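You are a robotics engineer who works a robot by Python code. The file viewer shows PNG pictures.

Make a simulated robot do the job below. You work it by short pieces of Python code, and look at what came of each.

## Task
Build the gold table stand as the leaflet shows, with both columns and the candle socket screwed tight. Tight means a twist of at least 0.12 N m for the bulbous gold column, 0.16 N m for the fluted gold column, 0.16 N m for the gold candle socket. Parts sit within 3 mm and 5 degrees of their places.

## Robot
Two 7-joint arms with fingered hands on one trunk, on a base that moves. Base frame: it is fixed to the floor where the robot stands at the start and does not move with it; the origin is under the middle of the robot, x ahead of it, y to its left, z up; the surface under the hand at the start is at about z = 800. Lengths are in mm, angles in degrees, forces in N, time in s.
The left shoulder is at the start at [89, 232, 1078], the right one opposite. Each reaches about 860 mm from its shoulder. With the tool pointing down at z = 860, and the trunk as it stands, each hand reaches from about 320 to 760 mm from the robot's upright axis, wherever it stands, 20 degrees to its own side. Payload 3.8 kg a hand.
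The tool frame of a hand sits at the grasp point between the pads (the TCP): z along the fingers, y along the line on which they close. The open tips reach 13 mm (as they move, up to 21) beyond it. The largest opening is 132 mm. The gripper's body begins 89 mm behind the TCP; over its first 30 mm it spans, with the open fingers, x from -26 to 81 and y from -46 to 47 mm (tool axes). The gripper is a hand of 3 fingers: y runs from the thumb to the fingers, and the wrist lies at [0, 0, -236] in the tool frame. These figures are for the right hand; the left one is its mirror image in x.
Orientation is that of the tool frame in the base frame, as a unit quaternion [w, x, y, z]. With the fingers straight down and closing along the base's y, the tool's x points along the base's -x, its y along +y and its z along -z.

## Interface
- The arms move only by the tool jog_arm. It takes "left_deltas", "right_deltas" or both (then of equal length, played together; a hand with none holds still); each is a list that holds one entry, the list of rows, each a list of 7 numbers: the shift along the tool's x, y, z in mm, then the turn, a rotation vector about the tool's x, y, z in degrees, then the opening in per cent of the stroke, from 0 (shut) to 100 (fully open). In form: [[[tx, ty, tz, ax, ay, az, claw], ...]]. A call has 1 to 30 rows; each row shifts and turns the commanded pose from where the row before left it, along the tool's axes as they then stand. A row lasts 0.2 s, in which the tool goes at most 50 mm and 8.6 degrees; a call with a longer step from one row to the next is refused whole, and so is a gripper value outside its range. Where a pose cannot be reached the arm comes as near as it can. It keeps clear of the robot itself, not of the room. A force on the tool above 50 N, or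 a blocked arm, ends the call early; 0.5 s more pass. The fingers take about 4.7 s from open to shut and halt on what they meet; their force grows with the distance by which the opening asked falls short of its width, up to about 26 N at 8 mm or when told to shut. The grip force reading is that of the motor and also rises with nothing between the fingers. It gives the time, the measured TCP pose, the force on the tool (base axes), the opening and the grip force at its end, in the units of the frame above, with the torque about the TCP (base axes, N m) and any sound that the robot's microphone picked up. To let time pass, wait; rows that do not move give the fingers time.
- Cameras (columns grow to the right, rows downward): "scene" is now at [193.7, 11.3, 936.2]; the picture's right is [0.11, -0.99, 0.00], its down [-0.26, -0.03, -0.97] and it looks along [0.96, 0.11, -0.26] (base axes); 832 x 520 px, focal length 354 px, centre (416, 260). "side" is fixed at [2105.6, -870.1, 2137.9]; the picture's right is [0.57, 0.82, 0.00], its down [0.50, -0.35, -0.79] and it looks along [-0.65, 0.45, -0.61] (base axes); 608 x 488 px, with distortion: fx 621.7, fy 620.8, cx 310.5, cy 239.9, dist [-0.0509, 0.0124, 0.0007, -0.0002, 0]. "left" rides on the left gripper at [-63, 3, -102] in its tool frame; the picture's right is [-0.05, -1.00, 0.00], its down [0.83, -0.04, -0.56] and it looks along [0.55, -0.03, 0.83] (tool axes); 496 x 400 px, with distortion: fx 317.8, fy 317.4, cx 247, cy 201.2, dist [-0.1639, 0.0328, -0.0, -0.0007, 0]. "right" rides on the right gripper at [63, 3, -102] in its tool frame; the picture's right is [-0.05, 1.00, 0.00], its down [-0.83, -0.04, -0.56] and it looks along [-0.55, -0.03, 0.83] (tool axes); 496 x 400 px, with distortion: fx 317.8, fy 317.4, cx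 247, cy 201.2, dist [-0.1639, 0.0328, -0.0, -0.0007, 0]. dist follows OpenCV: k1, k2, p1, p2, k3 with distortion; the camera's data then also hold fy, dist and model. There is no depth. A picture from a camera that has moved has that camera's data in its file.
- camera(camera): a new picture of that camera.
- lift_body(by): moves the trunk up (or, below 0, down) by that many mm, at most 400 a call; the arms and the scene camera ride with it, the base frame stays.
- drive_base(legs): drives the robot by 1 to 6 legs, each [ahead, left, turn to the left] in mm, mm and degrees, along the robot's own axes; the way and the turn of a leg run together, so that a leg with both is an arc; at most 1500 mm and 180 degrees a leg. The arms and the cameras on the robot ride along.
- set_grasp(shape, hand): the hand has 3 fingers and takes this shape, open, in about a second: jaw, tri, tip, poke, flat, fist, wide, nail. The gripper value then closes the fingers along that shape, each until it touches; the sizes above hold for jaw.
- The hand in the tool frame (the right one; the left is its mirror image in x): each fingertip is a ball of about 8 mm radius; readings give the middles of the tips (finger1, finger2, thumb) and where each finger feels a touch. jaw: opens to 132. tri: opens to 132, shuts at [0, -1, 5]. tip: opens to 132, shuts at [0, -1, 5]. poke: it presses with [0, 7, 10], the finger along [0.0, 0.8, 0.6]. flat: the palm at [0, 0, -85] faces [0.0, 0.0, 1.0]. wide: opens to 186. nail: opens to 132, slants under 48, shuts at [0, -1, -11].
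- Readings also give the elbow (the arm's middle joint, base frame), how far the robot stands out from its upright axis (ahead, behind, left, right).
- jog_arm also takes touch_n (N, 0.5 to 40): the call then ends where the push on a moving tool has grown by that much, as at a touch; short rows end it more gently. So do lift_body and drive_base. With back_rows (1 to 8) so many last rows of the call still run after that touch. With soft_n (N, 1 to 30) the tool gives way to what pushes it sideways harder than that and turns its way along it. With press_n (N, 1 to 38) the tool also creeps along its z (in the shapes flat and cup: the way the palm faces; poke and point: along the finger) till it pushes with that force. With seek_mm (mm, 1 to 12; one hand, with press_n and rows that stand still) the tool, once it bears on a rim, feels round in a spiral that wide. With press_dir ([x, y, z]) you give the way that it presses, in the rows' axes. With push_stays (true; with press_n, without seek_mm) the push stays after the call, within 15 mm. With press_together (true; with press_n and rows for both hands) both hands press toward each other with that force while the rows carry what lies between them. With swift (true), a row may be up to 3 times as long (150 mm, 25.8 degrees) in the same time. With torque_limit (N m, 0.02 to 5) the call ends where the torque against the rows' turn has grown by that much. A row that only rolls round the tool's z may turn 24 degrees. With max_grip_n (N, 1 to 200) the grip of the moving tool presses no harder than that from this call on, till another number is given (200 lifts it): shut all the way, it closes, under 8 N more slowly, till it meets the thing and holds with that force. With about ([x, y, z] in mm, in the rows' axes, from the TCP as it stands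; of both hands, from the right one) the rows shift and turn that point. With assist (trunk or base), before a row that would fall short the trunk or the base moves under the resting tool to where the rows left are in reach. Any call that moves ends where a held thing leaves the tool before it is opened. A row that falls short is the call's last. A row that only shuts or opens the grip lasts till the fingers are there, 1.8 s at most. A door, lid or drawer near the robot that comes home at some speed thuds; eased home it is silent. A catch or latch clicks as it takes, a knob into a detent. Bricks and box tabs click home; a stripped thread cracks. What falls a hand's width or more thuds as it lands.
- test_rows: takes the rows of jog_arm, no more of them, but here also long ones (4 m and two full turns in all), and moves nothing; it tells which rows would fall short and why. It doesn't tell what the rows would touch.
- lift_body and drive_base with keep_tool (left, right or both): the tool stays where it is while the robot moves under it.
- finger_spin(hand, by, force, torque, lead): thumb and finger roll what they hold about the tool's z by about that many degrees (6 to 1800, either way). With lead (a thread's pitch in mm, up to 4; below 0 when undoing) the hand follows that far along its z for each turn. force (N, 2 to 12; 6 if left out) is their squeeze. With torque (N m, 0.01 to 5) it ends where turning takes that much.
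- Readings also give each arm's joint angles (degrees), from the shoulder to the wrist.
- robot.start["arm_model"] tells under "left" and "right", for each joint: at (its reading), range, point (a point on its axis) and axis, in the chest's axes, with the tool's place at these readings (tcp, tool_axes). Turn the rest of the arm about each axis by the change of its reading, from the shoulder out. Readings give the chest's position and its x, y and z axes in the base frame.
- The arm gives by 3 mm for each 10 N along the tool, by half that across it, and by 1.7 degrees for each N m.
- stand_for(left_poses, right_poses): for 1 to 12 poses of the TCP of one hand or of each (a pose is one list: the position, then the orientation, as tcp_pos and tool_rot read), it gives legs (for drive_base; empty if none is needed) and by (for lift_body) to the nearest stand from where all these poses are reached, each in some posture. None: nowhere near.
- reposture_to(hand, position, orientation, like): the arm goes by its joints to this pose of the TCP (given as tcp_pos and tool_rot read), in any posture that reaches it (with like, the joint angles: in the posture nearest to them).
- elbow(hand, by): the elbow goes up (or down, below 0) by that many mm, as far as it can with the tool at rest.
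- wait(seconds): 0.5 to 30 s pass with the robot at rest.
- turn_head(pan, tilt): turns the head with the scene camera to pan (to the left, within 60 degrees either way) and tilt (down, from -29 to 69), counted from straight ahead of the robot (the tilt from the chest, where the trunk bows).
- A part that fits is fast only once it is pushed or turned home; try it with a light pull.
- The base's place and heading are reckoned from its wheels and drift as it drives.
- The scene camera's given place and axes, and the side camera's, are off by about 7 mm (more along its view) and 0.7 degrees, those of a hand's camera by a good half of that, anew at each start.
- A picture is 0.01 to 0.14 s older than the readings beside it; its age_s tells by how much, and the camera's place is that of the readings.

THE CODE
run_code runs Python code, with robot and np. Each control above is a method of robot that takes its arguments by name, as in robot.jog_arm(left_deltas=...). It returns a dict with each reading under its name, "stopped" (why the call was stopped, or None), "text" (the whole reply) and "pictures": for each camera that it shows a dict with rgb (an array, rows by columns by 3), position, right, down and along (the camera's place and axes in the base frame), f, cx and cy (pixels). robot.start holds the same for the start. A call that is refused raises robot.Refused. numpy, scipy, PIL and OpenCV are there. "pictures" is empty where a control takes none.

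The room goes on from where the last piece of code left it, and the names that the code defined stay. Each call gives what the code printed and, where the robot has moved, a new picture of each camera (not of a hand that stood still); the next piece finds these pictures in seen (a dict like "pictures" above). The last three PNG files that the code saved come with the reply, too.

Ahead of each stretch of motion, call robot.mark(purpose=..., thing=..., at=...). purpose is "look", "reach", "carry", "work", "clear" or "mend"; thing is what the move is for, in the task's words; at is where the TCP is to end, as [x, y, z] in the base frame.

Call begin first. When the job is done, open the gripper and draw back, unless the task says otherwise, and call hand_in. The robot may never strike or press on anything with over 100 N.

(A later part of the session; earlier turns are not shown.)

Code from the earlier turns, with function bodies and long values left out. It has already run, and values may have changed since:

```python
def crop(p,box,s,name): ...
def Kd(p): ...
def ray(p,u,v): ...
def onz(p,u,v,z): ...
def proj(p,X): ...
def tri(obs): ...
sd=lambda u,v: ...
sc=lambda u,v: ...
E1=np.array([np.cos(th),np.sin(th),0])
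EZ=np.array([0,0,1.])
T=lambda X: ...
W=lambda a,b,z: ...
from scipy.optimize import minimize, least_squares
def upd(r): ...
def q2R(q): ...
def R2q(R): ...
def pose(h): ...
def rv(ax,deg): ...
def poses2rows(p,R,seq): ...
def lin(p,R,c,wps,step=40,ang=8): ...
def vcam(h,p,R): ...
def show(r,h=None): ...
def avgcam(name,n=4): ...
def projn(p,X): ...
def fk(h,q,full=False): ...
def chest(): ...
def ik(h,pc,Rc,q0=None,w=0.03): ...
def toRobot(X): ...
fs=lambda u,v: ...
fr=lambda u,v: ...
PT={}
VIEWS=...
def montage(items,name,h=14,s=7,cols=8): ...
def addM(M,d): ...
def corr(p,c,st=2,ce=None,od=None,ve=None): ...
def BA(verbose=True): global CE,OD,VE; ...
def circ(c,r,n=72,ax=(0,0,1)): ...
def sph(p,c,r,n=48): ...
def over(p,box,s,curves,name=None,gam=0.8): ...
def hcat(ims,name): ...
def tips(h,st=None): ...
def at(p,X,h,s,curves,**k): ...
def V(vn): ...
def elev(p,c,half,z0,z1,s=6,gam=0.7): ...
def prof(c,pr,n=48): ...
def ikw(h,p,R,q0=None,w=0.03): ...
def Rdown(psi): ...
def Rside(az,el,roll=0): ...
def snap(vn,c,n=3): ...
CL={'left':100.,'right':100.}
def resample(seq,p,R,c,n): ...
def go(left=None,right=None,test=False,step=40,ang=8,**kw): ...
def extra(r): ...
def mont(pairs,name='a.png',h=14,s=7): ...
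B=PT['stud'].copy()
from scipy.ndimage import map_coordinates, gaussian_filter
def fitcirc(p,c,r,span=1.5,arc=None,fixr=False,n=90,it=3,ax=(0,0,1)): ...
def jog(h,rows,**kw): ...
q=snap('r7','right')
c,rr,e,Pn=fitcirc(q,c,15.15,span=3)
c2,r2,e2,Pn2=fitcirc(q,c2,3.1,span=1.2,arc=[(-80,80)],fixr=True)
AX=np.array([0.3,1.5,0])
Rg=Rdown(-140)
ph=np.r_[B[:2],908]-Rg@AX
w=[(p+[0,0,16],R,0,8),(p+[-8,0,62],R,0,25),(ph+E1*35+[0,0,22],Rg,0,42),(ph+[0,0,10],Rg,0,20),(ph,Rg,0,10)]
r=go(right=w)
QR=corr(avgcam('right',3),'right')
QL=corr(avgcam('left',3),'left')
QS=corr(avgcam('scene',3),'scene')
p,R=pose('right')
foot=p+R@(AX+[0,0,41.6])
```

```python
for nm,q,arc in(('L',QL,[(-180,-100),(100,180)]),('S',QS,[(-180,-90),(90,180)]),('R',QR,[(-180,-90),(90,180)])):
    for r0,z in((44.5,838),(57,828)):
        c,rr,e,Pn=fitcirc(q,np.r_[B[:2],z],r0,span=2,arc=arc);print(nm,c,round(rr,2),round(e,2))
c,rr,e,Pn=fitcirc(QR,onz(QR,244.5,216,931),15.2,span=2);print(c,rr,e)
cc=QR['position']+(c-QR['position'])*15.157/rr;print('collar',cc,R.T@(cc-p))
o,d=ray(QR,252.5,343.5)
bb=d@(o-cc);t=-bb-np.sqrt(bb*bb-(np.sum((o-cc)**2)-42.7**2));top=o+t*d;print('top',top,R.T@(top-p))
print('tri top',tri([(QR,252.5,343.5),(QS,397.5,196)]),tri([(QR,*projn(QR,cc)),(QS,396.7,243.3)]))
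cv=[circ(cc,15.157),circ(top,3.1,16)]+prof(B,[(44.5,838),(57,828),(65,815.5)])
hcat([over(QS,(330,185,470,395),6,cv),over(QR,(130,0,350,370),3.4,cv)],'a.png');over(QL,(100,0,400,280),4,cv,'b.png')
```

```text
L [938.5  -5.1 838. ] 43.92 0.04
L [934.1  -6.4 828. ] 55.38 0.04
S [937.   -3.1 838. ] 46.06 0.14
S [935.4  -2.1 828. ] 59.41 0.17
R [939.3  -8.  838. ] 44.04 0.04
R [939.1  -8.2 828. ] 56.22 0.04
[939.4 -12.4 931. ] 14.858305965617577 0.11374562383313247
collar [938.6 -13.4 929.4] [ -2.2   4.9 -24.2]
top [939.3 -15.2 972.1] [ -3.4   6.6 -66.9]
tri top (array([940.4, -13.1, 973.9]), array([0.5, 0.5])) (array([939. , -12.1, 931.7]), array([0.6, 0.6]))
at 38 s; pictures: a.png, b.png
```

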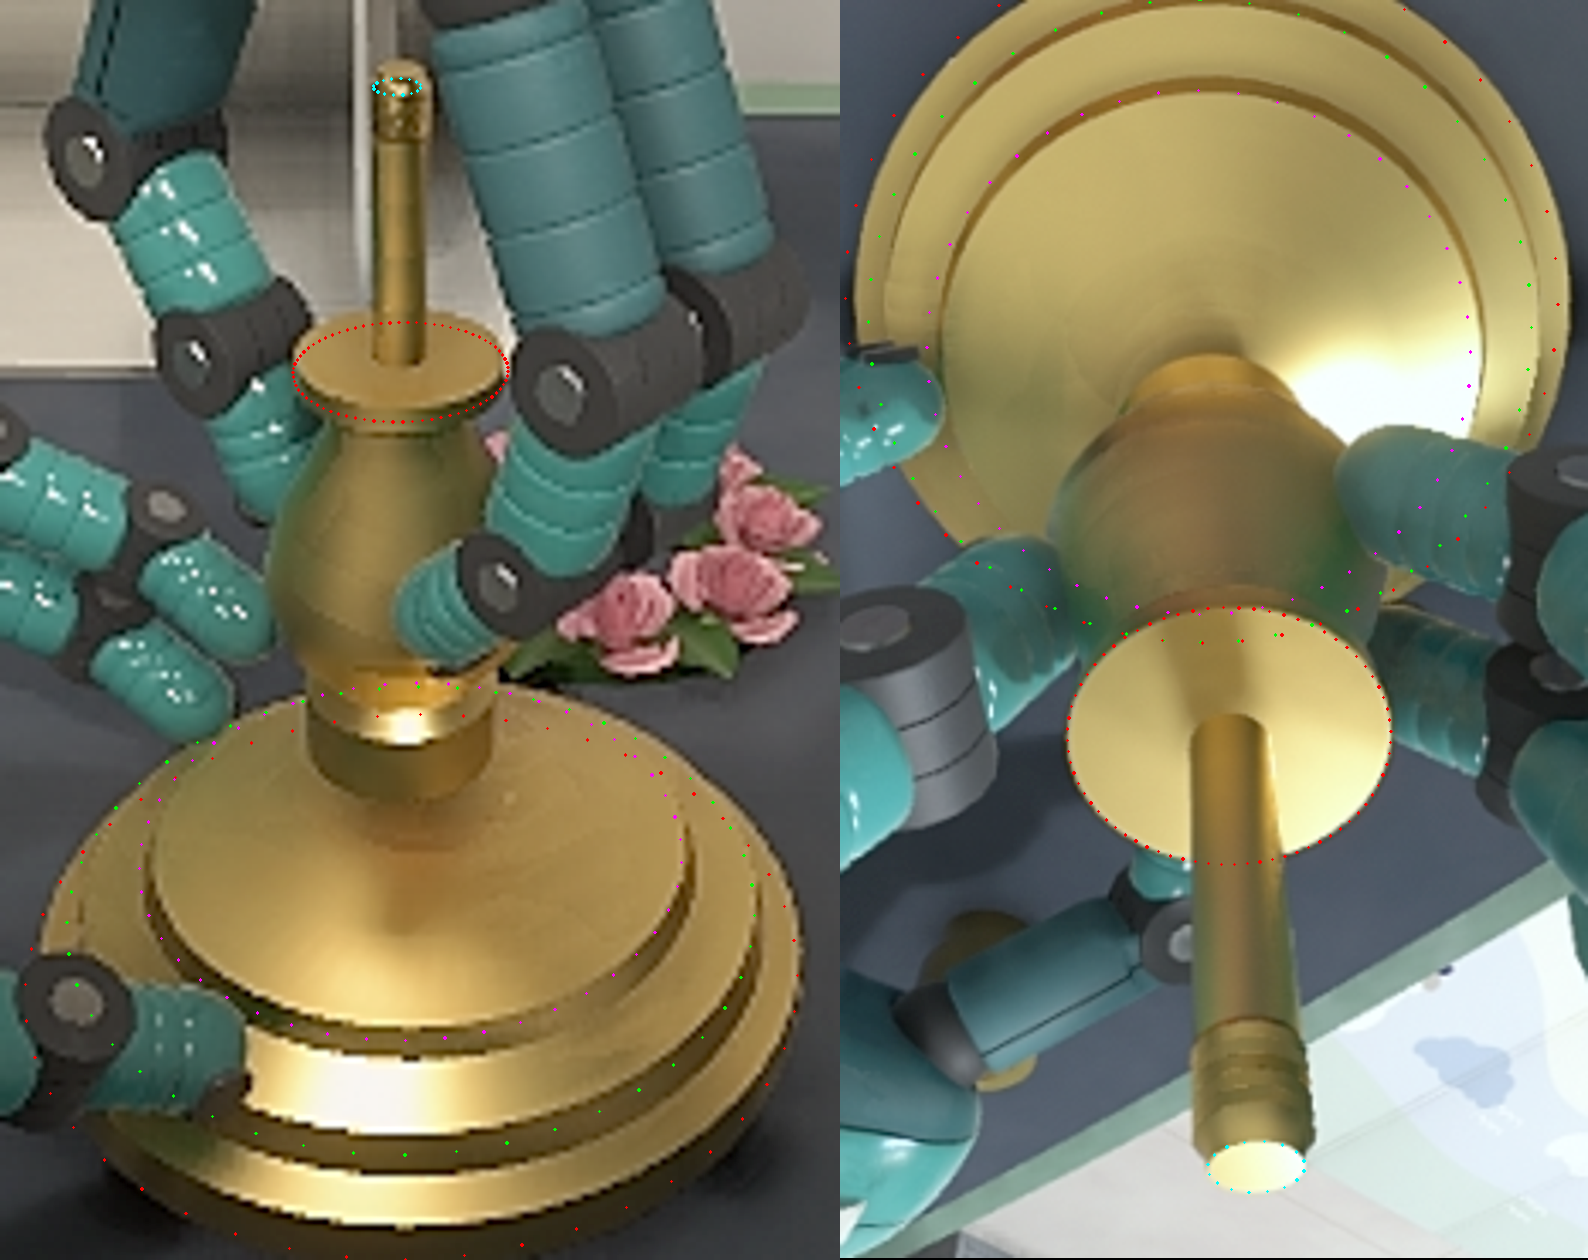

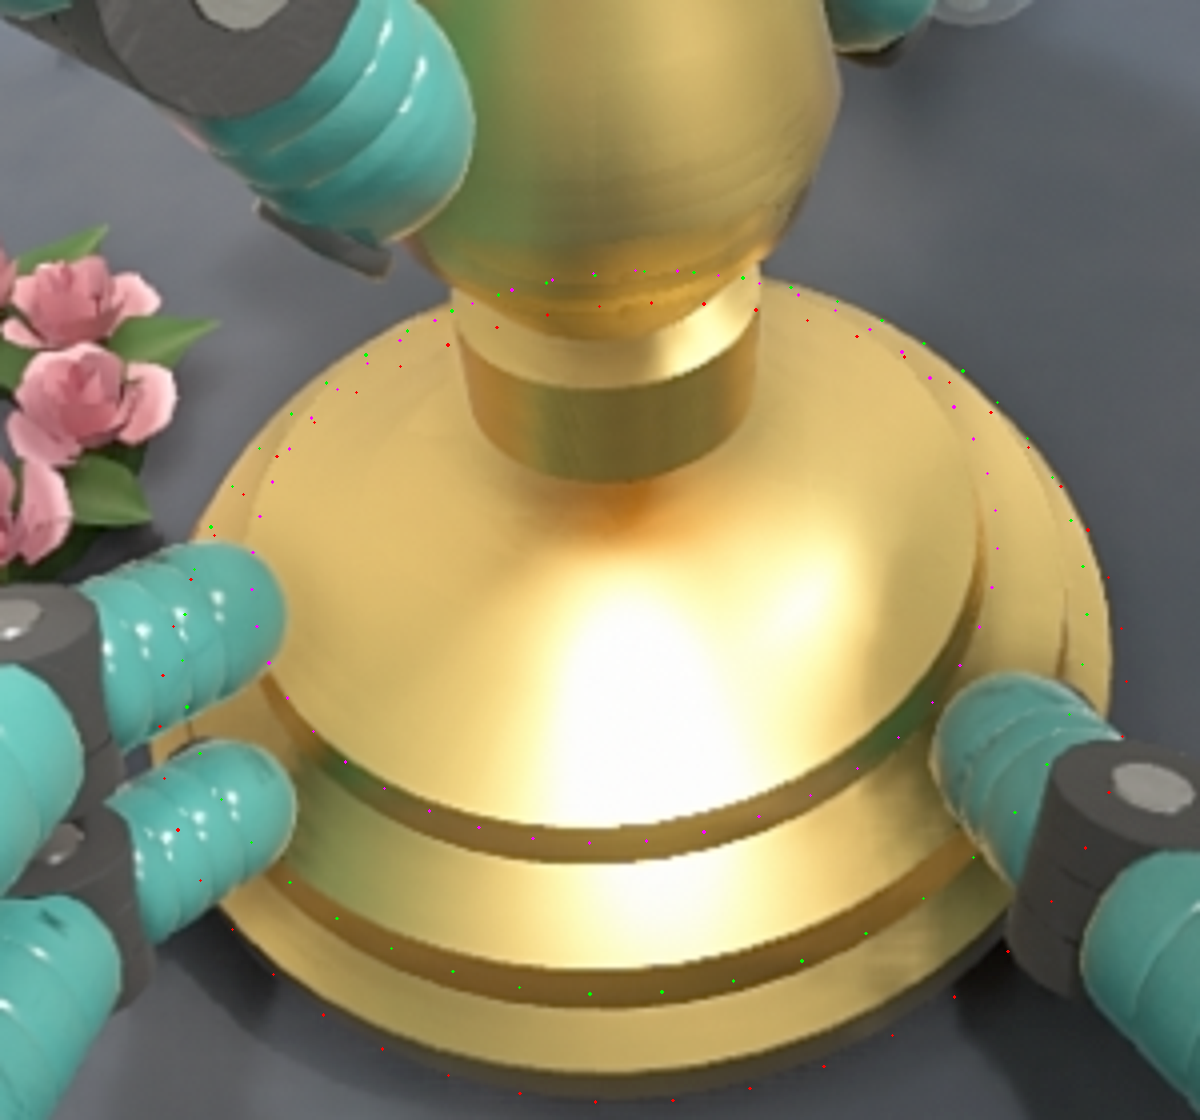

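```python
def align(a,b):
    a=a/np.linalg.norm(a);c=np.cross(a,b);return rv(c,np.degrees(np.arcsin(np.linalg.norm(c))))
p,R=pose('right');foot=np.array([937,-10.4,859.]);Rc=align(np.array([2.6,-4.0,113]),EZ)
FT=R.T@(foot-p);print(FT)
p2=foot+[2.2,2.3,1]+Rc@(p-foot);print(p2)
r=go(right=[(p2,Rc@R,0,2)])
QR=corr(avgcam('right',3),'right');QL=corr(avgcam('left',3),'left');QS=corr(avgcam('scene',3),'scene')
def basefit(q,arc=[(-180,-95),(95,180)],c0=None):
    c0=np.r_[B[:2],838] if c0 is None else c0
    d=c0-q['position'];d[2]=0;d/=np.linalg.norm(d)
    c,rr,e,Pn=fitcirc(q,c0+1.5*d,44,span=2.5,arc=arc,fixr=True);return c,e
def elev2(q,c,half,z0,z1,s):
    im=elev(q,c,half,z0,z1,s);return im
cL,e1=basefit(QL);cS,e2=basefit(QS);cR_,e3=basefit(QR,c0=np.array([940,-7,838.]));print(cL,e1,cS,e2,cR_,e3)
hcat([elev(QS,cS,30,830,985,7),elev(QL,cL,30,830,985,7),elev(QR,cR_,30,830,985,7)],'a.png')
```

```text
[-0.3  1.7 46.2]
[936.9  -5.1 906.1]
t 39.4 stopped: None
  right [938.4, -4.9, 905.2] [0.023, 0.882, 0.471, -0.001] F [-0.2, 0.0, -1.7] M [0.0, 0.0, 0.02] w 31.3 g 26.3 q [88.2, 24.4, -71.3, 76.1, 84.6, -90.4, -161.1] elb [1213.2, -96.2, 1151.1]
   > left_touch: [-, [16.2, 42.8, 14.8], [4.8, -42.2, 8.8]]
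   > right_touch: [[9.0, 17.9, 8.0], [-9.0, 18.8, 8.1], [0.1, -17.3, 5.1]]
[938.6  -5.4 838. ] 0.042847311413975575 [938.5  -5.1 838. ] 0.07915350013778522 [938.5  -6.9 838. ] 0.0684189022000865
at 39 s; pictures: scene, right, side, a.png
```

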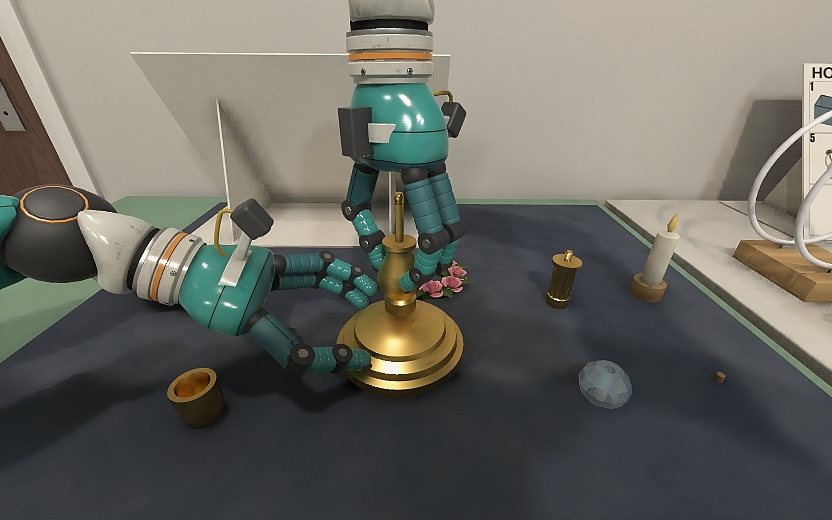

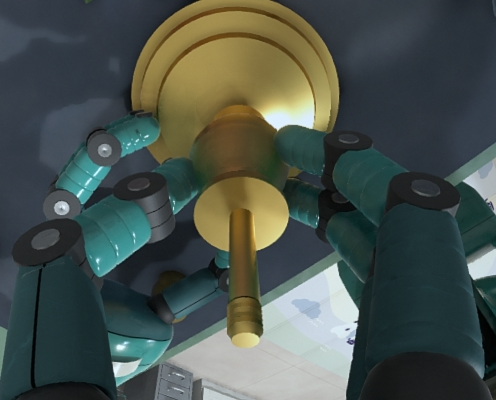

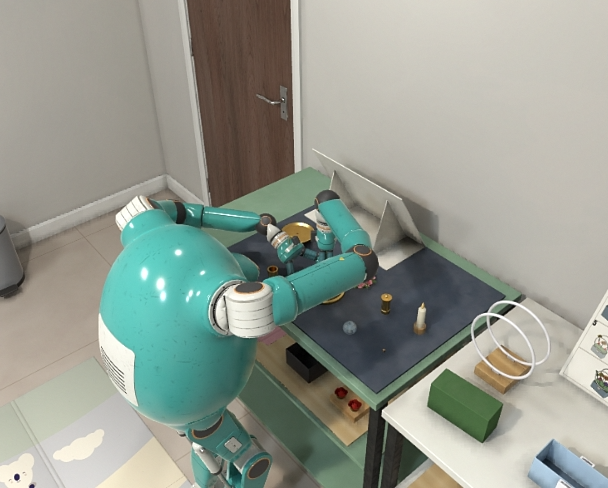

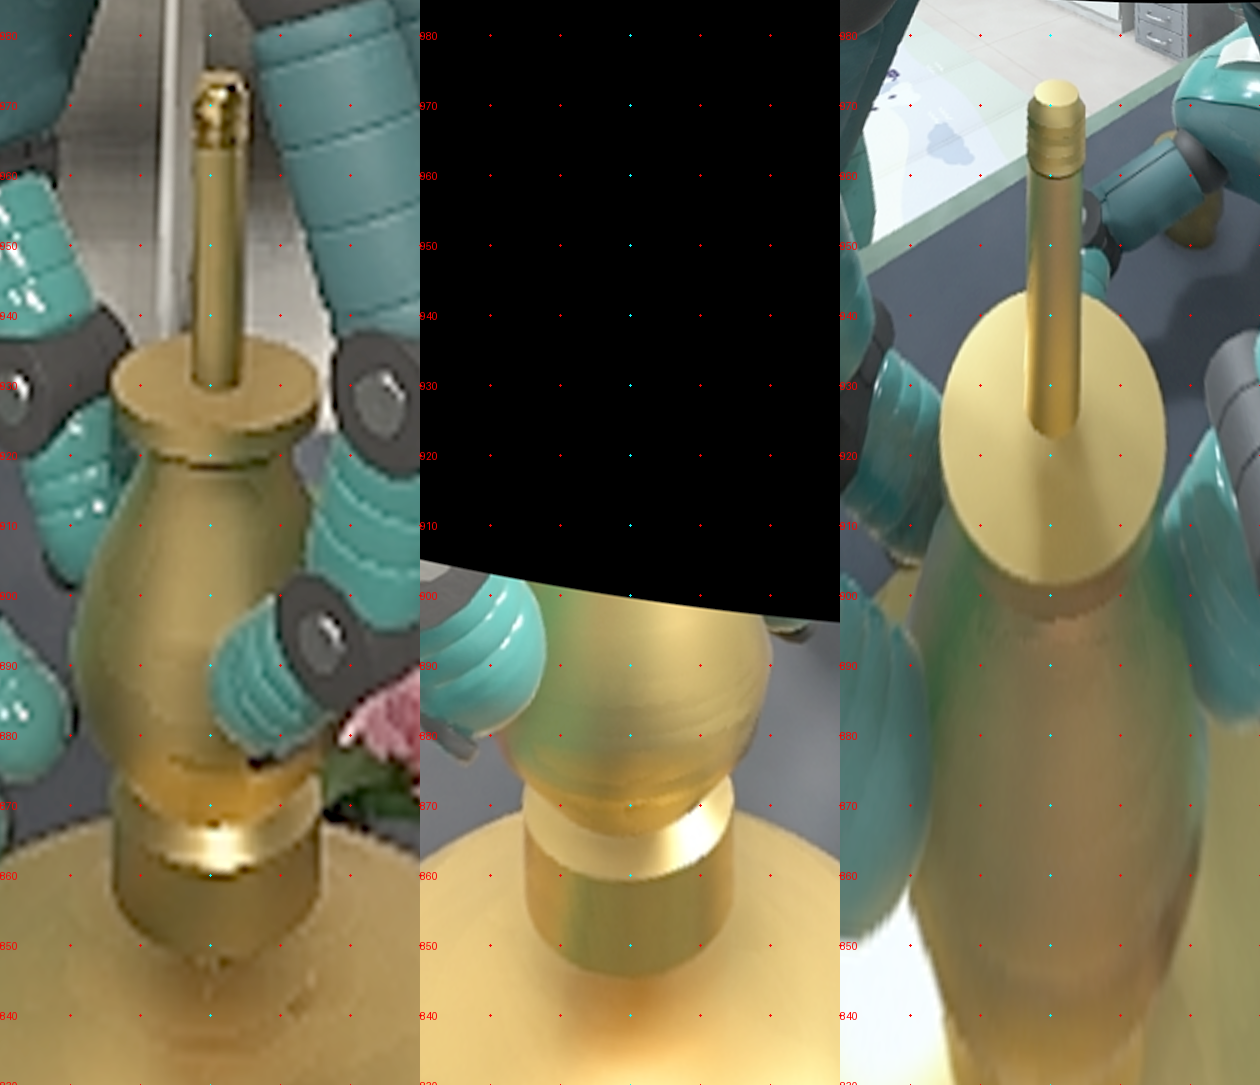

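```python
p,R=pose('right');robot.mark(purpose='carry',thing='bulbous gold column',at=(p-[0.7,0,5]).tolist())
d=R.T@(-0.7*E1-1.0*EZ)
r=jog('right',[[*d,0,0,0,0]]+[[0]*7]*7,press_n=5,press_dir=(R.T@-EZ).tolist())
def look3(z0=830,z1=985,s=7,half=30,name='a.png'):
    global QR,QL,QS,cL,cS,cR_
    QR=corr(avgcam('right',2),'right');QL=corr(avgcam('left',2),'left');QS=corr(avgcam('scene',2),'scene')
    cL,e1=basefit(QL);cS,e2=basefit(QS);cR_,e3=basefit(QR,c0=np.array([938.5,-7,838.]));print(cL,round(e1,2),cS,round(e2,2),cR_,round(e3,2))
    hcat([elev(QS,cS,half,z0,z1,s),elev(QL,cL,half,z0,z1,s),elev(QR,cR_,half,z0,z1,s)],name)
look3()
```

```text
t 41.3 stopped: None
  right [936.5, -4.9, 900.2] [0.023, 0.882, 0.471, -0.002] F [1.2, -1.1, 3.2] M [0.01, -0.03, 0.01] w 30.7 g 26.0 q [87.7, 24.0, -71.5, 75.9, 84.2, -89.9, -161.1] elb [1212.5, -99.5, 1148.8]
   > left_mean force: [0.12, 0.74, 11.64]
   > left_touch: [-, [15.9, 42.5, 14.3], [5.0, -42.3, 9.1]]
   > right_mean force: [1.18, -1.25, 3.11]
   > right_touch: [[9.2, 19.3, 8.3], [-8.6, 19.4, 9.0], [0.8, -17.1, 4.8]]
[939.2  -4.8 838. ] 0.04 [938.6  -5.1 838. ] 0.09 [939.4  -6.5 838. ] 0.04
at 41 s; pictures: scene, right, side, a.png
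```

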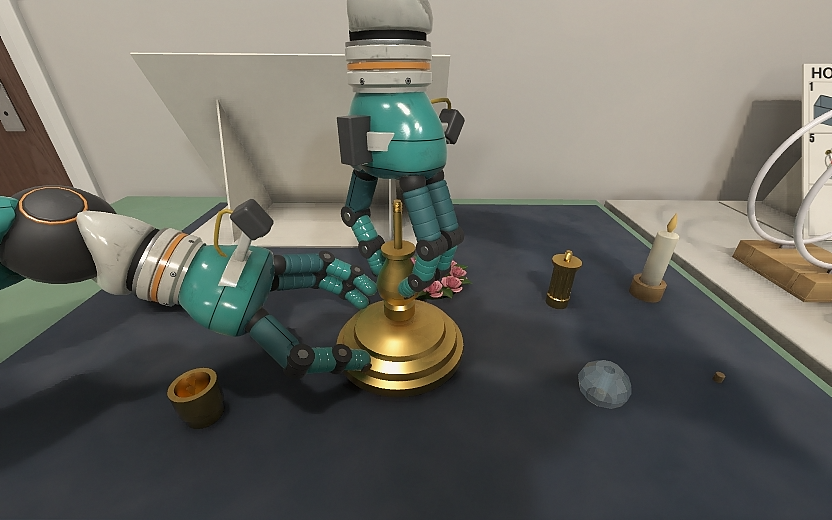

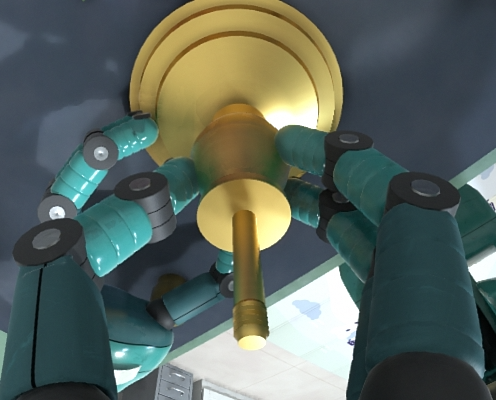

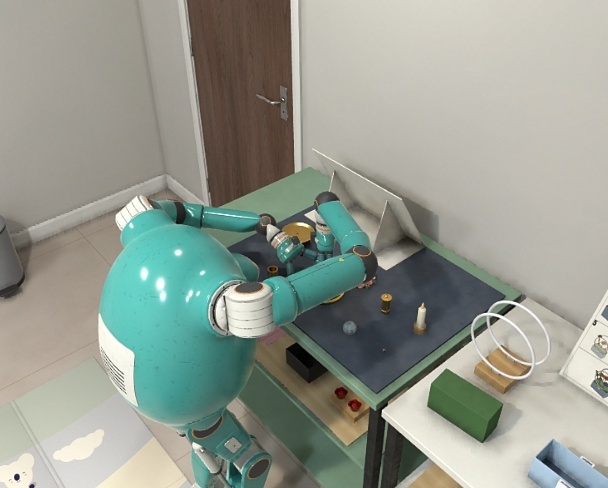

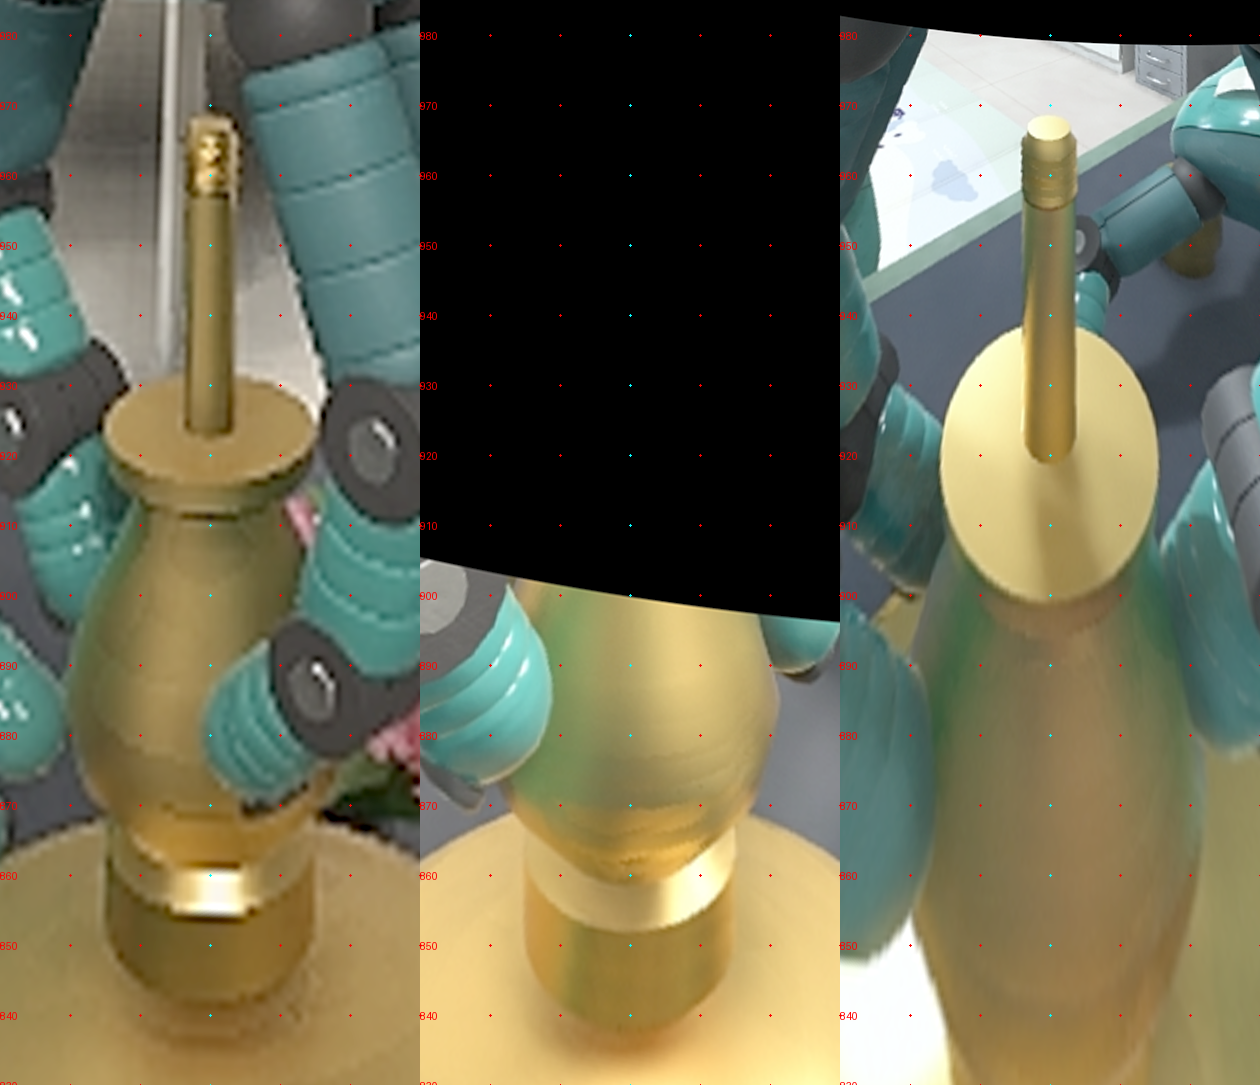

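```python
p,R=pose('right');robot.mark(purpose='work',thing='bulbous gold column',at=(p-[0,0,4]).tolist())
ax=R.T@-EZ;AB=[-0.3,1.9,6]
def collar():
    q=corr(avgcam('scene',2),'scene');c,e=basefit(q);return q,c
for k in range(2):
    r=jog('right',[[0,0,0,*(ax*8.4),0]]*19,press_n=4,press_dir=ax.tolist(),about=AB,torque_limit=0.16)
    if r['stopped'] or np.linalg.norm(r['right_wrist_force'][:2])>9: break
look3()
```

```text
t 45.5 stopped: None
  right [941.5, -7.1, 900.6] [0.004, -0.621, 0.784, 0.022] F [-1.5, 1.4, 1.9] M [-0.01, -0.04, 0.0] w 30.8 g 25.6 q [79.1, 24.0, -60.6, 83.6, 70.9, -95.5, 0.6] elb [1226.0, -109.2, 1107.6]
   > left_touch: [-, [16.7, 42.1, 13.3], [4.2, -42.2, 8.5]]
   > right_touch: [[7.9, 19.3, 9.9], [-7.5, 17.6, 9.4], [-0.2, -16.7, 4.7]]
t 49.7 stopped: None
  right [936.1, -5.9, 899.8] [0.022, 0.665, 0.747, 0.006] F [1.2, 0.2, 3.0] M [-0.08, 0.13, 0.04] w 30.7 g 26.1 q [69.3, 9.8, -39.0, 75.9, 49.5, -114.3, 149.1] elb [1174.0, -141.1, 1040.5]
   > left_touch: [-, [16.3, 43.2, 13.9], [5.1, -41.9, 10.5]]
   > right_touch: [[7.7, 19.1, 9.0], [-8.2, 18.6, 8.7], [-0.1, -17.3, 6.1]]
[938.1  -5.2 838. ] 0.05 [938.6  -5.1 838. ] 0.08 [939.7  -7.5 838. ] 0.04
at 50 s; pictures: scene, right, side, a.png
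```

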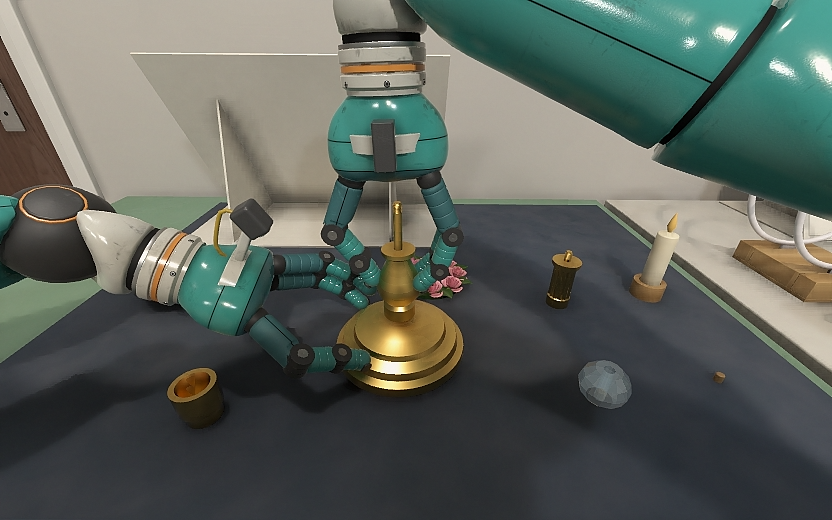

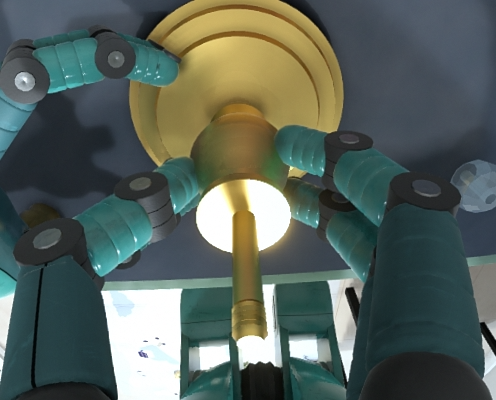

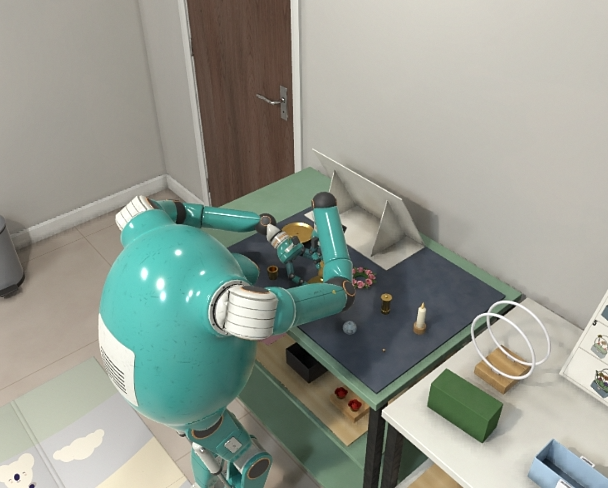

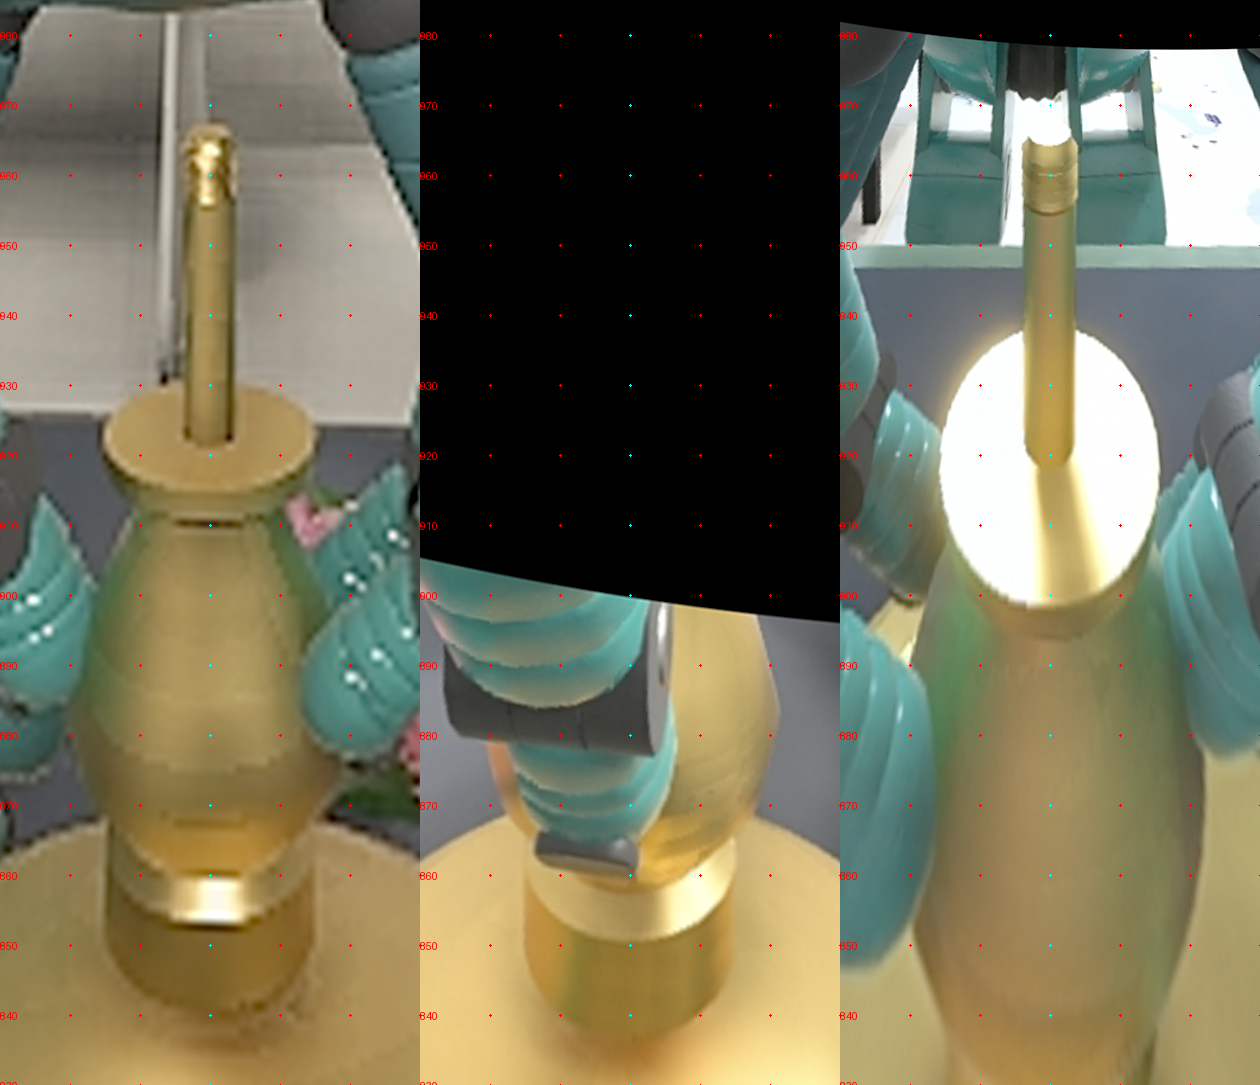

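```python
AXW=np.array([938.7,-6.3,0]);AB=np.array([0.,0.6,0])
def upright(R): return align(R[:,2],-EZ)@R
def rewind(op,z=None,deg=None,h='right',ab=None):
    ab=AB if ab is None else ab
    p,R=pose(h);rows=[[0,0,0,0,0,0,op]]
    if z is not None:
        R2=upright(R);p2=AXW+[0,0,z]-R2@ab;rows+=poses2rows(p,R,[(p2,R2,op)])
    deg=deg or 312;n=int(np.ceil(deg/23.9))
    return jog(h,rows+[[0,0,0,0,0,-deg/n,op]]*n)
def height():
    q=corr(avgcam('scene',2),'scene');c,e=basefit(q);cc,rr,e,_=fitcirc(q,np.r_[c[:2],921.5],15.15,span=3,fixr=True,arc=[(-90,-25),(25,90)])
    d=cc-q['position'];return q['position'][2]+d[2]*np.linalg.norm((c-q['position'])[:2])/np.linalg.norm(d[:2])
print('collar z',height())
r=rewind(39,z=891.5,deg=312,ab=-AB)
p,R=pose('right');print(R.T@(AXW+[0,0,p[2]]-p))
r=jog('right',[[0]*7,[0]*7],max_grip_n=10);print(r['right_fingertips'])
```

```text
collar z 923.0716085789998
t 55.0 stopped: None
  right [940.6, -5.7, 889.6] [0.0, 0.909, 0.417, 0.003] F [-0.3, 0.5, 0.4] M [0.0, 0.0, -0.01] w 51.3 g 0.0 q [86.4, 25.4, -71.9, 79.9, 81.1, -88.1, -151.6] elb [1219.8, -96.3, 1142.2]
   > left_touch: [-, [16.1, 42.0, 14.0], [5.0, -43.2, 10.1]]
[-1.7 -1.  -0. ]
t 56.8 stopped: None
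  right [939.0, -6.1, 889.5] [0.0, 0.91, 0.415, 0.002] F [-0.4, -1.5, 0.5] M [-0.02, -0.03, -0.02] w 35.6 g 10.5 q [86.3, 25.4, -71.9, 79.8, 81.1, -88.1, -151.4] elb [1219.8, -96.3, 1142.2]
   > left_mean force: [-0.36, 0.4, 12.22]
   > left_touch: [-, [15.5, 41.6, 14.7], [5.4, -42.7, 9.7]]
   > right_mean force: [-0.24, -0.22, 0.01]
   > right_touch: [[9.2, 18.1, 3.0], [-9.3, 17.9, 3.7], [0.7, -21.5, 2.9]]
[[11.8, 24.1, 4.7], [-12.7, 22.3, 4.5], [-0.3, -28.4, 4.5]]
at 57 s; pictures: scene, right, side
```

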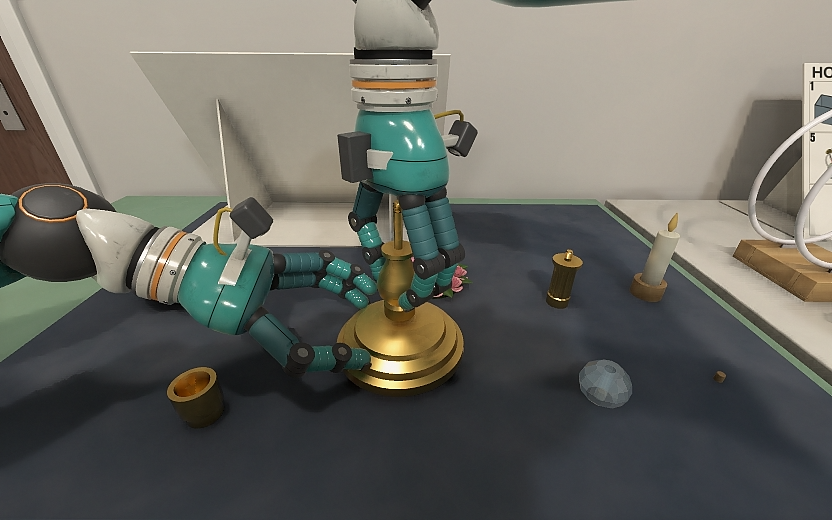

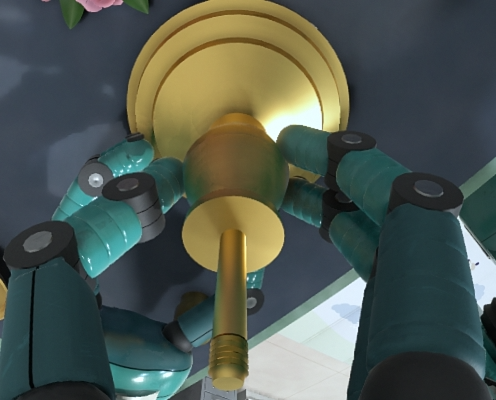

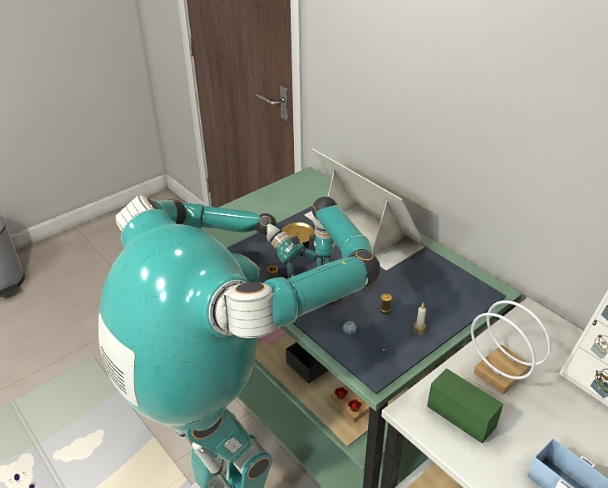

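```python
def turn(deg,per,lim,pn=3,h='right',hold=0):
    n=int(np.ceil(deg/per));return jog(h,[[0,0,0,0,0,deg/n,0]]*n+[[0]*7]*hold,press_n=pn,torque_limit=lim)
r=turn(304,19,0.14)
print('collar z',height());look3(z0=830,z1=900,s=10,half=25)
```

```text
t 60.5 stopped: None
  right [939.1, -6.5, 887.3] [0.002, 0.608, 0.794, 0.001] F [0.1, 2.2, 2.1] M [0.01, 0.01, 0.02] w 35.1 g 10.1 q [67.1, 11.4, -39.5, 79.0, 49.3, -111.8, 141.1] elb [1191.9, -139.3, 1033.5]
   > left_touch: [-, [16.1, 41.6, 13.5], [4.8, -42.9, 9.8]]
   > right_touch: [[9.4, 18.1, 3.0], [-8.9, 18.3, 4.2], [0.4, -20.9, 2.8]]
collar z 921.8983476113006
[938.3  -5.3 838. ] 0.05 [938.7  -5.3 838. ] 0.06 [941.4  -7.2 838. ] 0.11
at 60 s; pictures: scene, right, side, a.png
```

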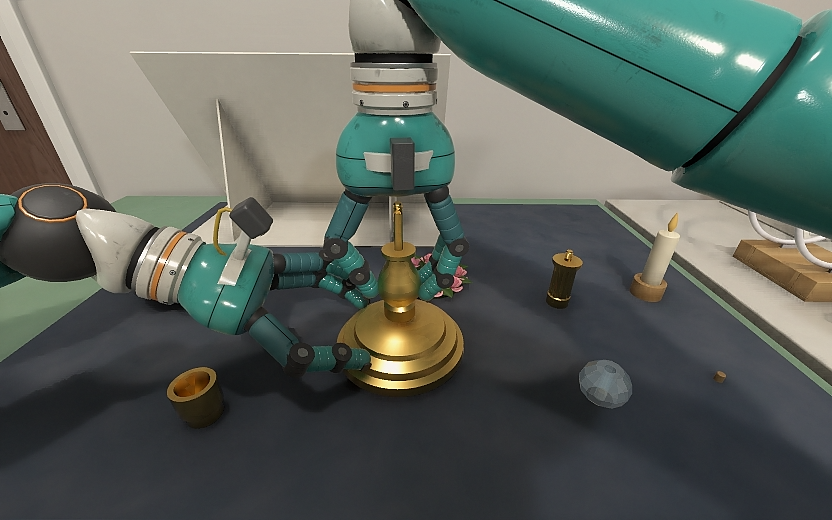

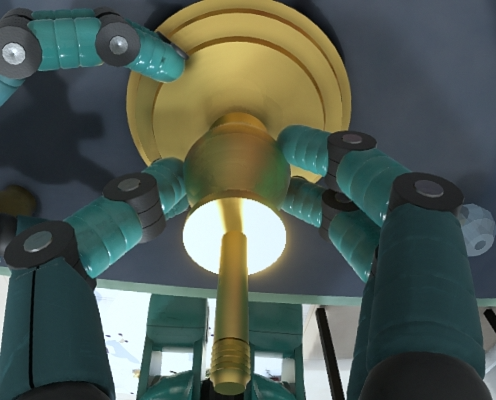

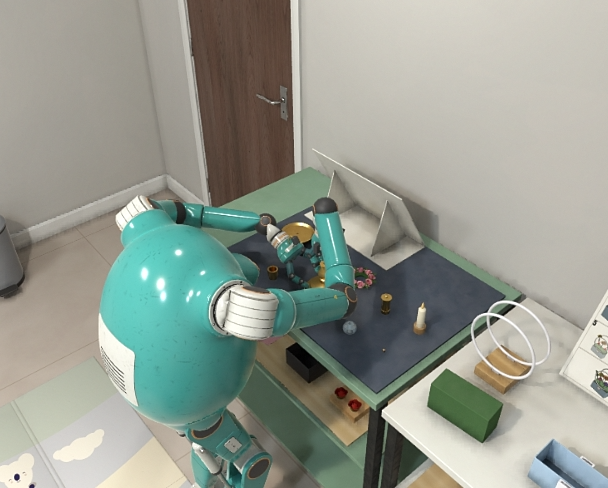

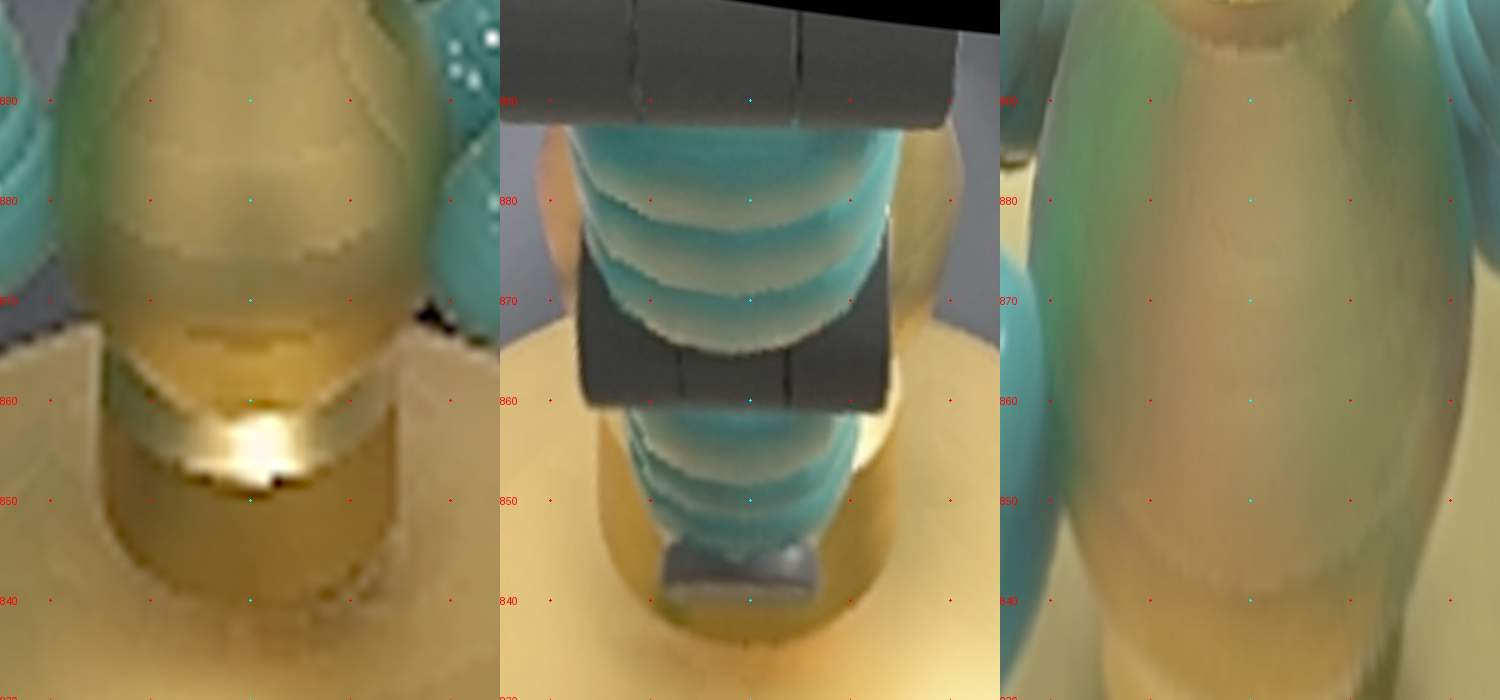

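```python
r=rewind(38,deg=304)
r=jog('right',[[0]*7],max_grip_n=10);print(r['right_fingertips'])
r=turn(304,12,0.14)
print('collar z',height())
```

```text
t 64.5 stopped: None
  right [939.6, -7.6, 885.7] [-0.001, 0.91, 0.415, 0.003] F [0.1, -0.2, -0.1] M [0.02, 0.01, 0.01] w 49.5 g 0.0 q [85.7, 25.2, -72.3, 79.7, 80.7, -87.4, -151.6] elb [1221.2, -98.7, 1142.4]
   > left_touch: [-, [16.2, 41.8, 14.0], [4.7, -43.1, 9.5]]
t 65.8 stopped: None
  right [938.9, -6.1, 886.2] [-0.001, 0.911, 0.413, 0.003] F [-1.8, 0.9, -0.4] M [0.03, -0.01, -0.03] w 33.5 g 10.1 q [85.8, 25.1, -72.2, 79.5, 80.6, -87.4, -151.4] elb [1220.6, -100.1, 1140.2]
   > left_mean force: [-0.94, -0.1, 12.46]
   > left_touch: [-, [16.6, 42.3, 14.3], [4.9, -43.6, 10.4]]
   > right_mean force: [-0.34, 0.15, -0.01]
   > right_touch: [[8.6, 18.5, 3.7], [-8.0, 17.8, 4.3], [-0.6, -19.8, 2.9]]
[[12.1, 24.7, 5.3], [-12.5, 22.4, 4.9], [-0.5, -26.0, 3.3]]
t 71.5 stopped: None
  right [938.1, -7.1, 882.9] [0.003, 0.61, 0.792, 0.003] F [-2.3, -1.0, 2.9] M [0.02, 0.0, 0.02] w 33.3 g 10.2 q [66.2, 10.5, -39.0, 78.3, 47.7, -111.8, 140.5] elb [1184.9, -143.4, 1028.1]
   > left_touch: [-, [16.7, 43.1, 14.6], [5.6, -41.1, 9.4]]
   > right_touch: [[9.0, 17.7, 3.2], [-9.3, 18.1, 3.7], [-0.1, -20.3, 3.8]]
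collar z 920.7490469064054
at 71 s; pictures: scene, right, side
```

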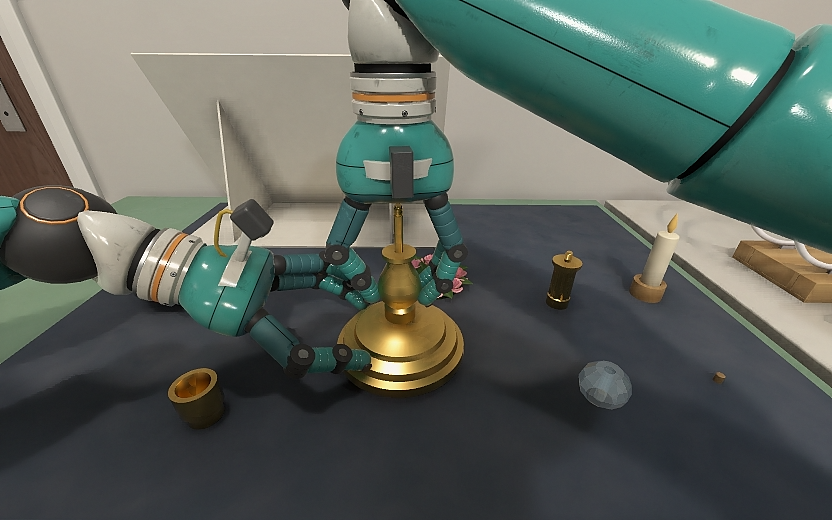

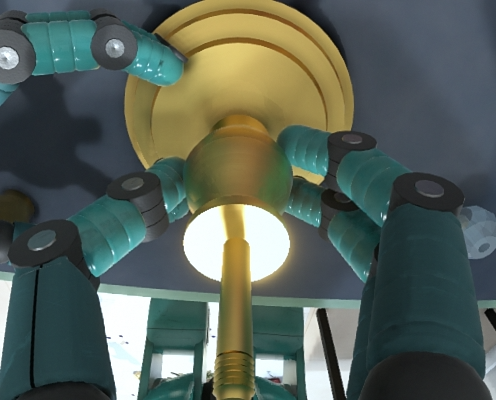

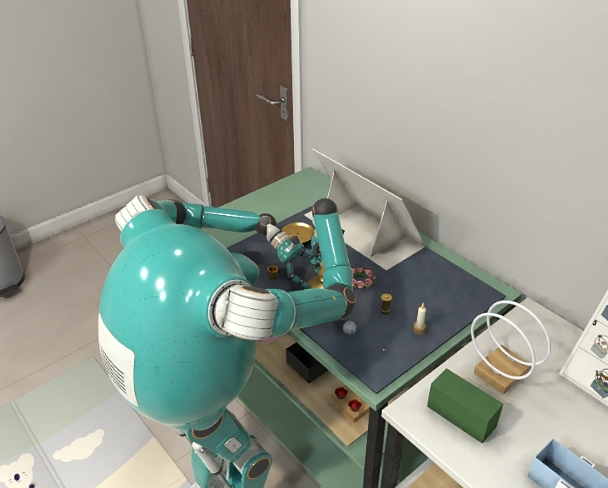

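```python
def rewind(op,up=2,deg=304,h='right',dxy=(0,0,0)):
    n=int(np.ceil(deg/23.9));d=pose(h)[1].T@(np.array(dxy,float)+up*EZ)
    return jog(h,[[0,0,0,0,0,0,op],[*d,0,0,-8,op]]+[[0,0,0,0,0,-(deg-8)/n,op]]*n)
r=rewind(38,up=7,dxy=(0,0.5,0))
r=jog('right',[[0]*7],max_grip_n=10);print(r['right_fingertips'])
r=turn(300,10,0.14)
print('collar z',height())
```

```text
t 75.8 stopped: None
  right [938.2, -5.4, 889.4] [-0.001, 0.91, 0.415, 0.002] F [-0.6, -0.3, 1.0] M [0.01, -0.01, 0.01] w 49.5 g 0.1 q [86.1, 25.2, -72.1, 79.7, 80.8, -87.8, -151.6] elb [1220.9, -100.7, 1143.8]
   > left_touch: [-, [16.3, 42.6, 14.5], [4.8, -42.3, 10.1]]
t 77.2 stopped: None
  right [937.8, -4.9, 888.9] [-0.002, 0.91, 0.414, 0.003] F [-1.5, 0.7, 0.0] M [0.01, 0.02, 0.03] w 34.1 g 8.9 q [86.1, 25.1, -72.1, 79.6, 80.8, -87.7, -151.4] elb [1220.9, -100.7, 1143.8]
   > left_mean force: [-0.19, -0.77, 12.0]
   > left_touch: [-, [15.5, 42.4, 13.8], [4.9, -41.8, 9.1]]
   > right_mean force: [-0.34, 0.11, 0.19]
   > right_touch: [[8.9, 20.1, 4.2], [-8.8, 18.8, 4.6], [-0.1, -20.6, 2.6]]
[[12.2, 25.1, 5.0], [-12.4, 24.4, 5.2], [0.1, -27.3, 4.2]]
t 83.7 stopped: None
  right [937.8, -7.1, 885.4] [0.002, 0.58, 0.814, -0.001] F [-1.6, -1.4, 3.7] M [-0.05, 0.02, 0.02] w 33.5 g 9.8 q [67.0, 11.2, -39.7, 78.4, 49.3, -111.4, 137.0] elb [1188.8, -140.1, 1030.9]
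   > left_touch: [-, [16.0, 42.3, 14.1], [4.9, -41.7, 8.7]]
   > right_touch: [[9.5, 18.3, 4.6], [-9.2, 18.7, 4.3], [-1.3, -20.7, 3.5]]
collar z 919.7091723103193
at 84 s; pictures: scene, right, side
```

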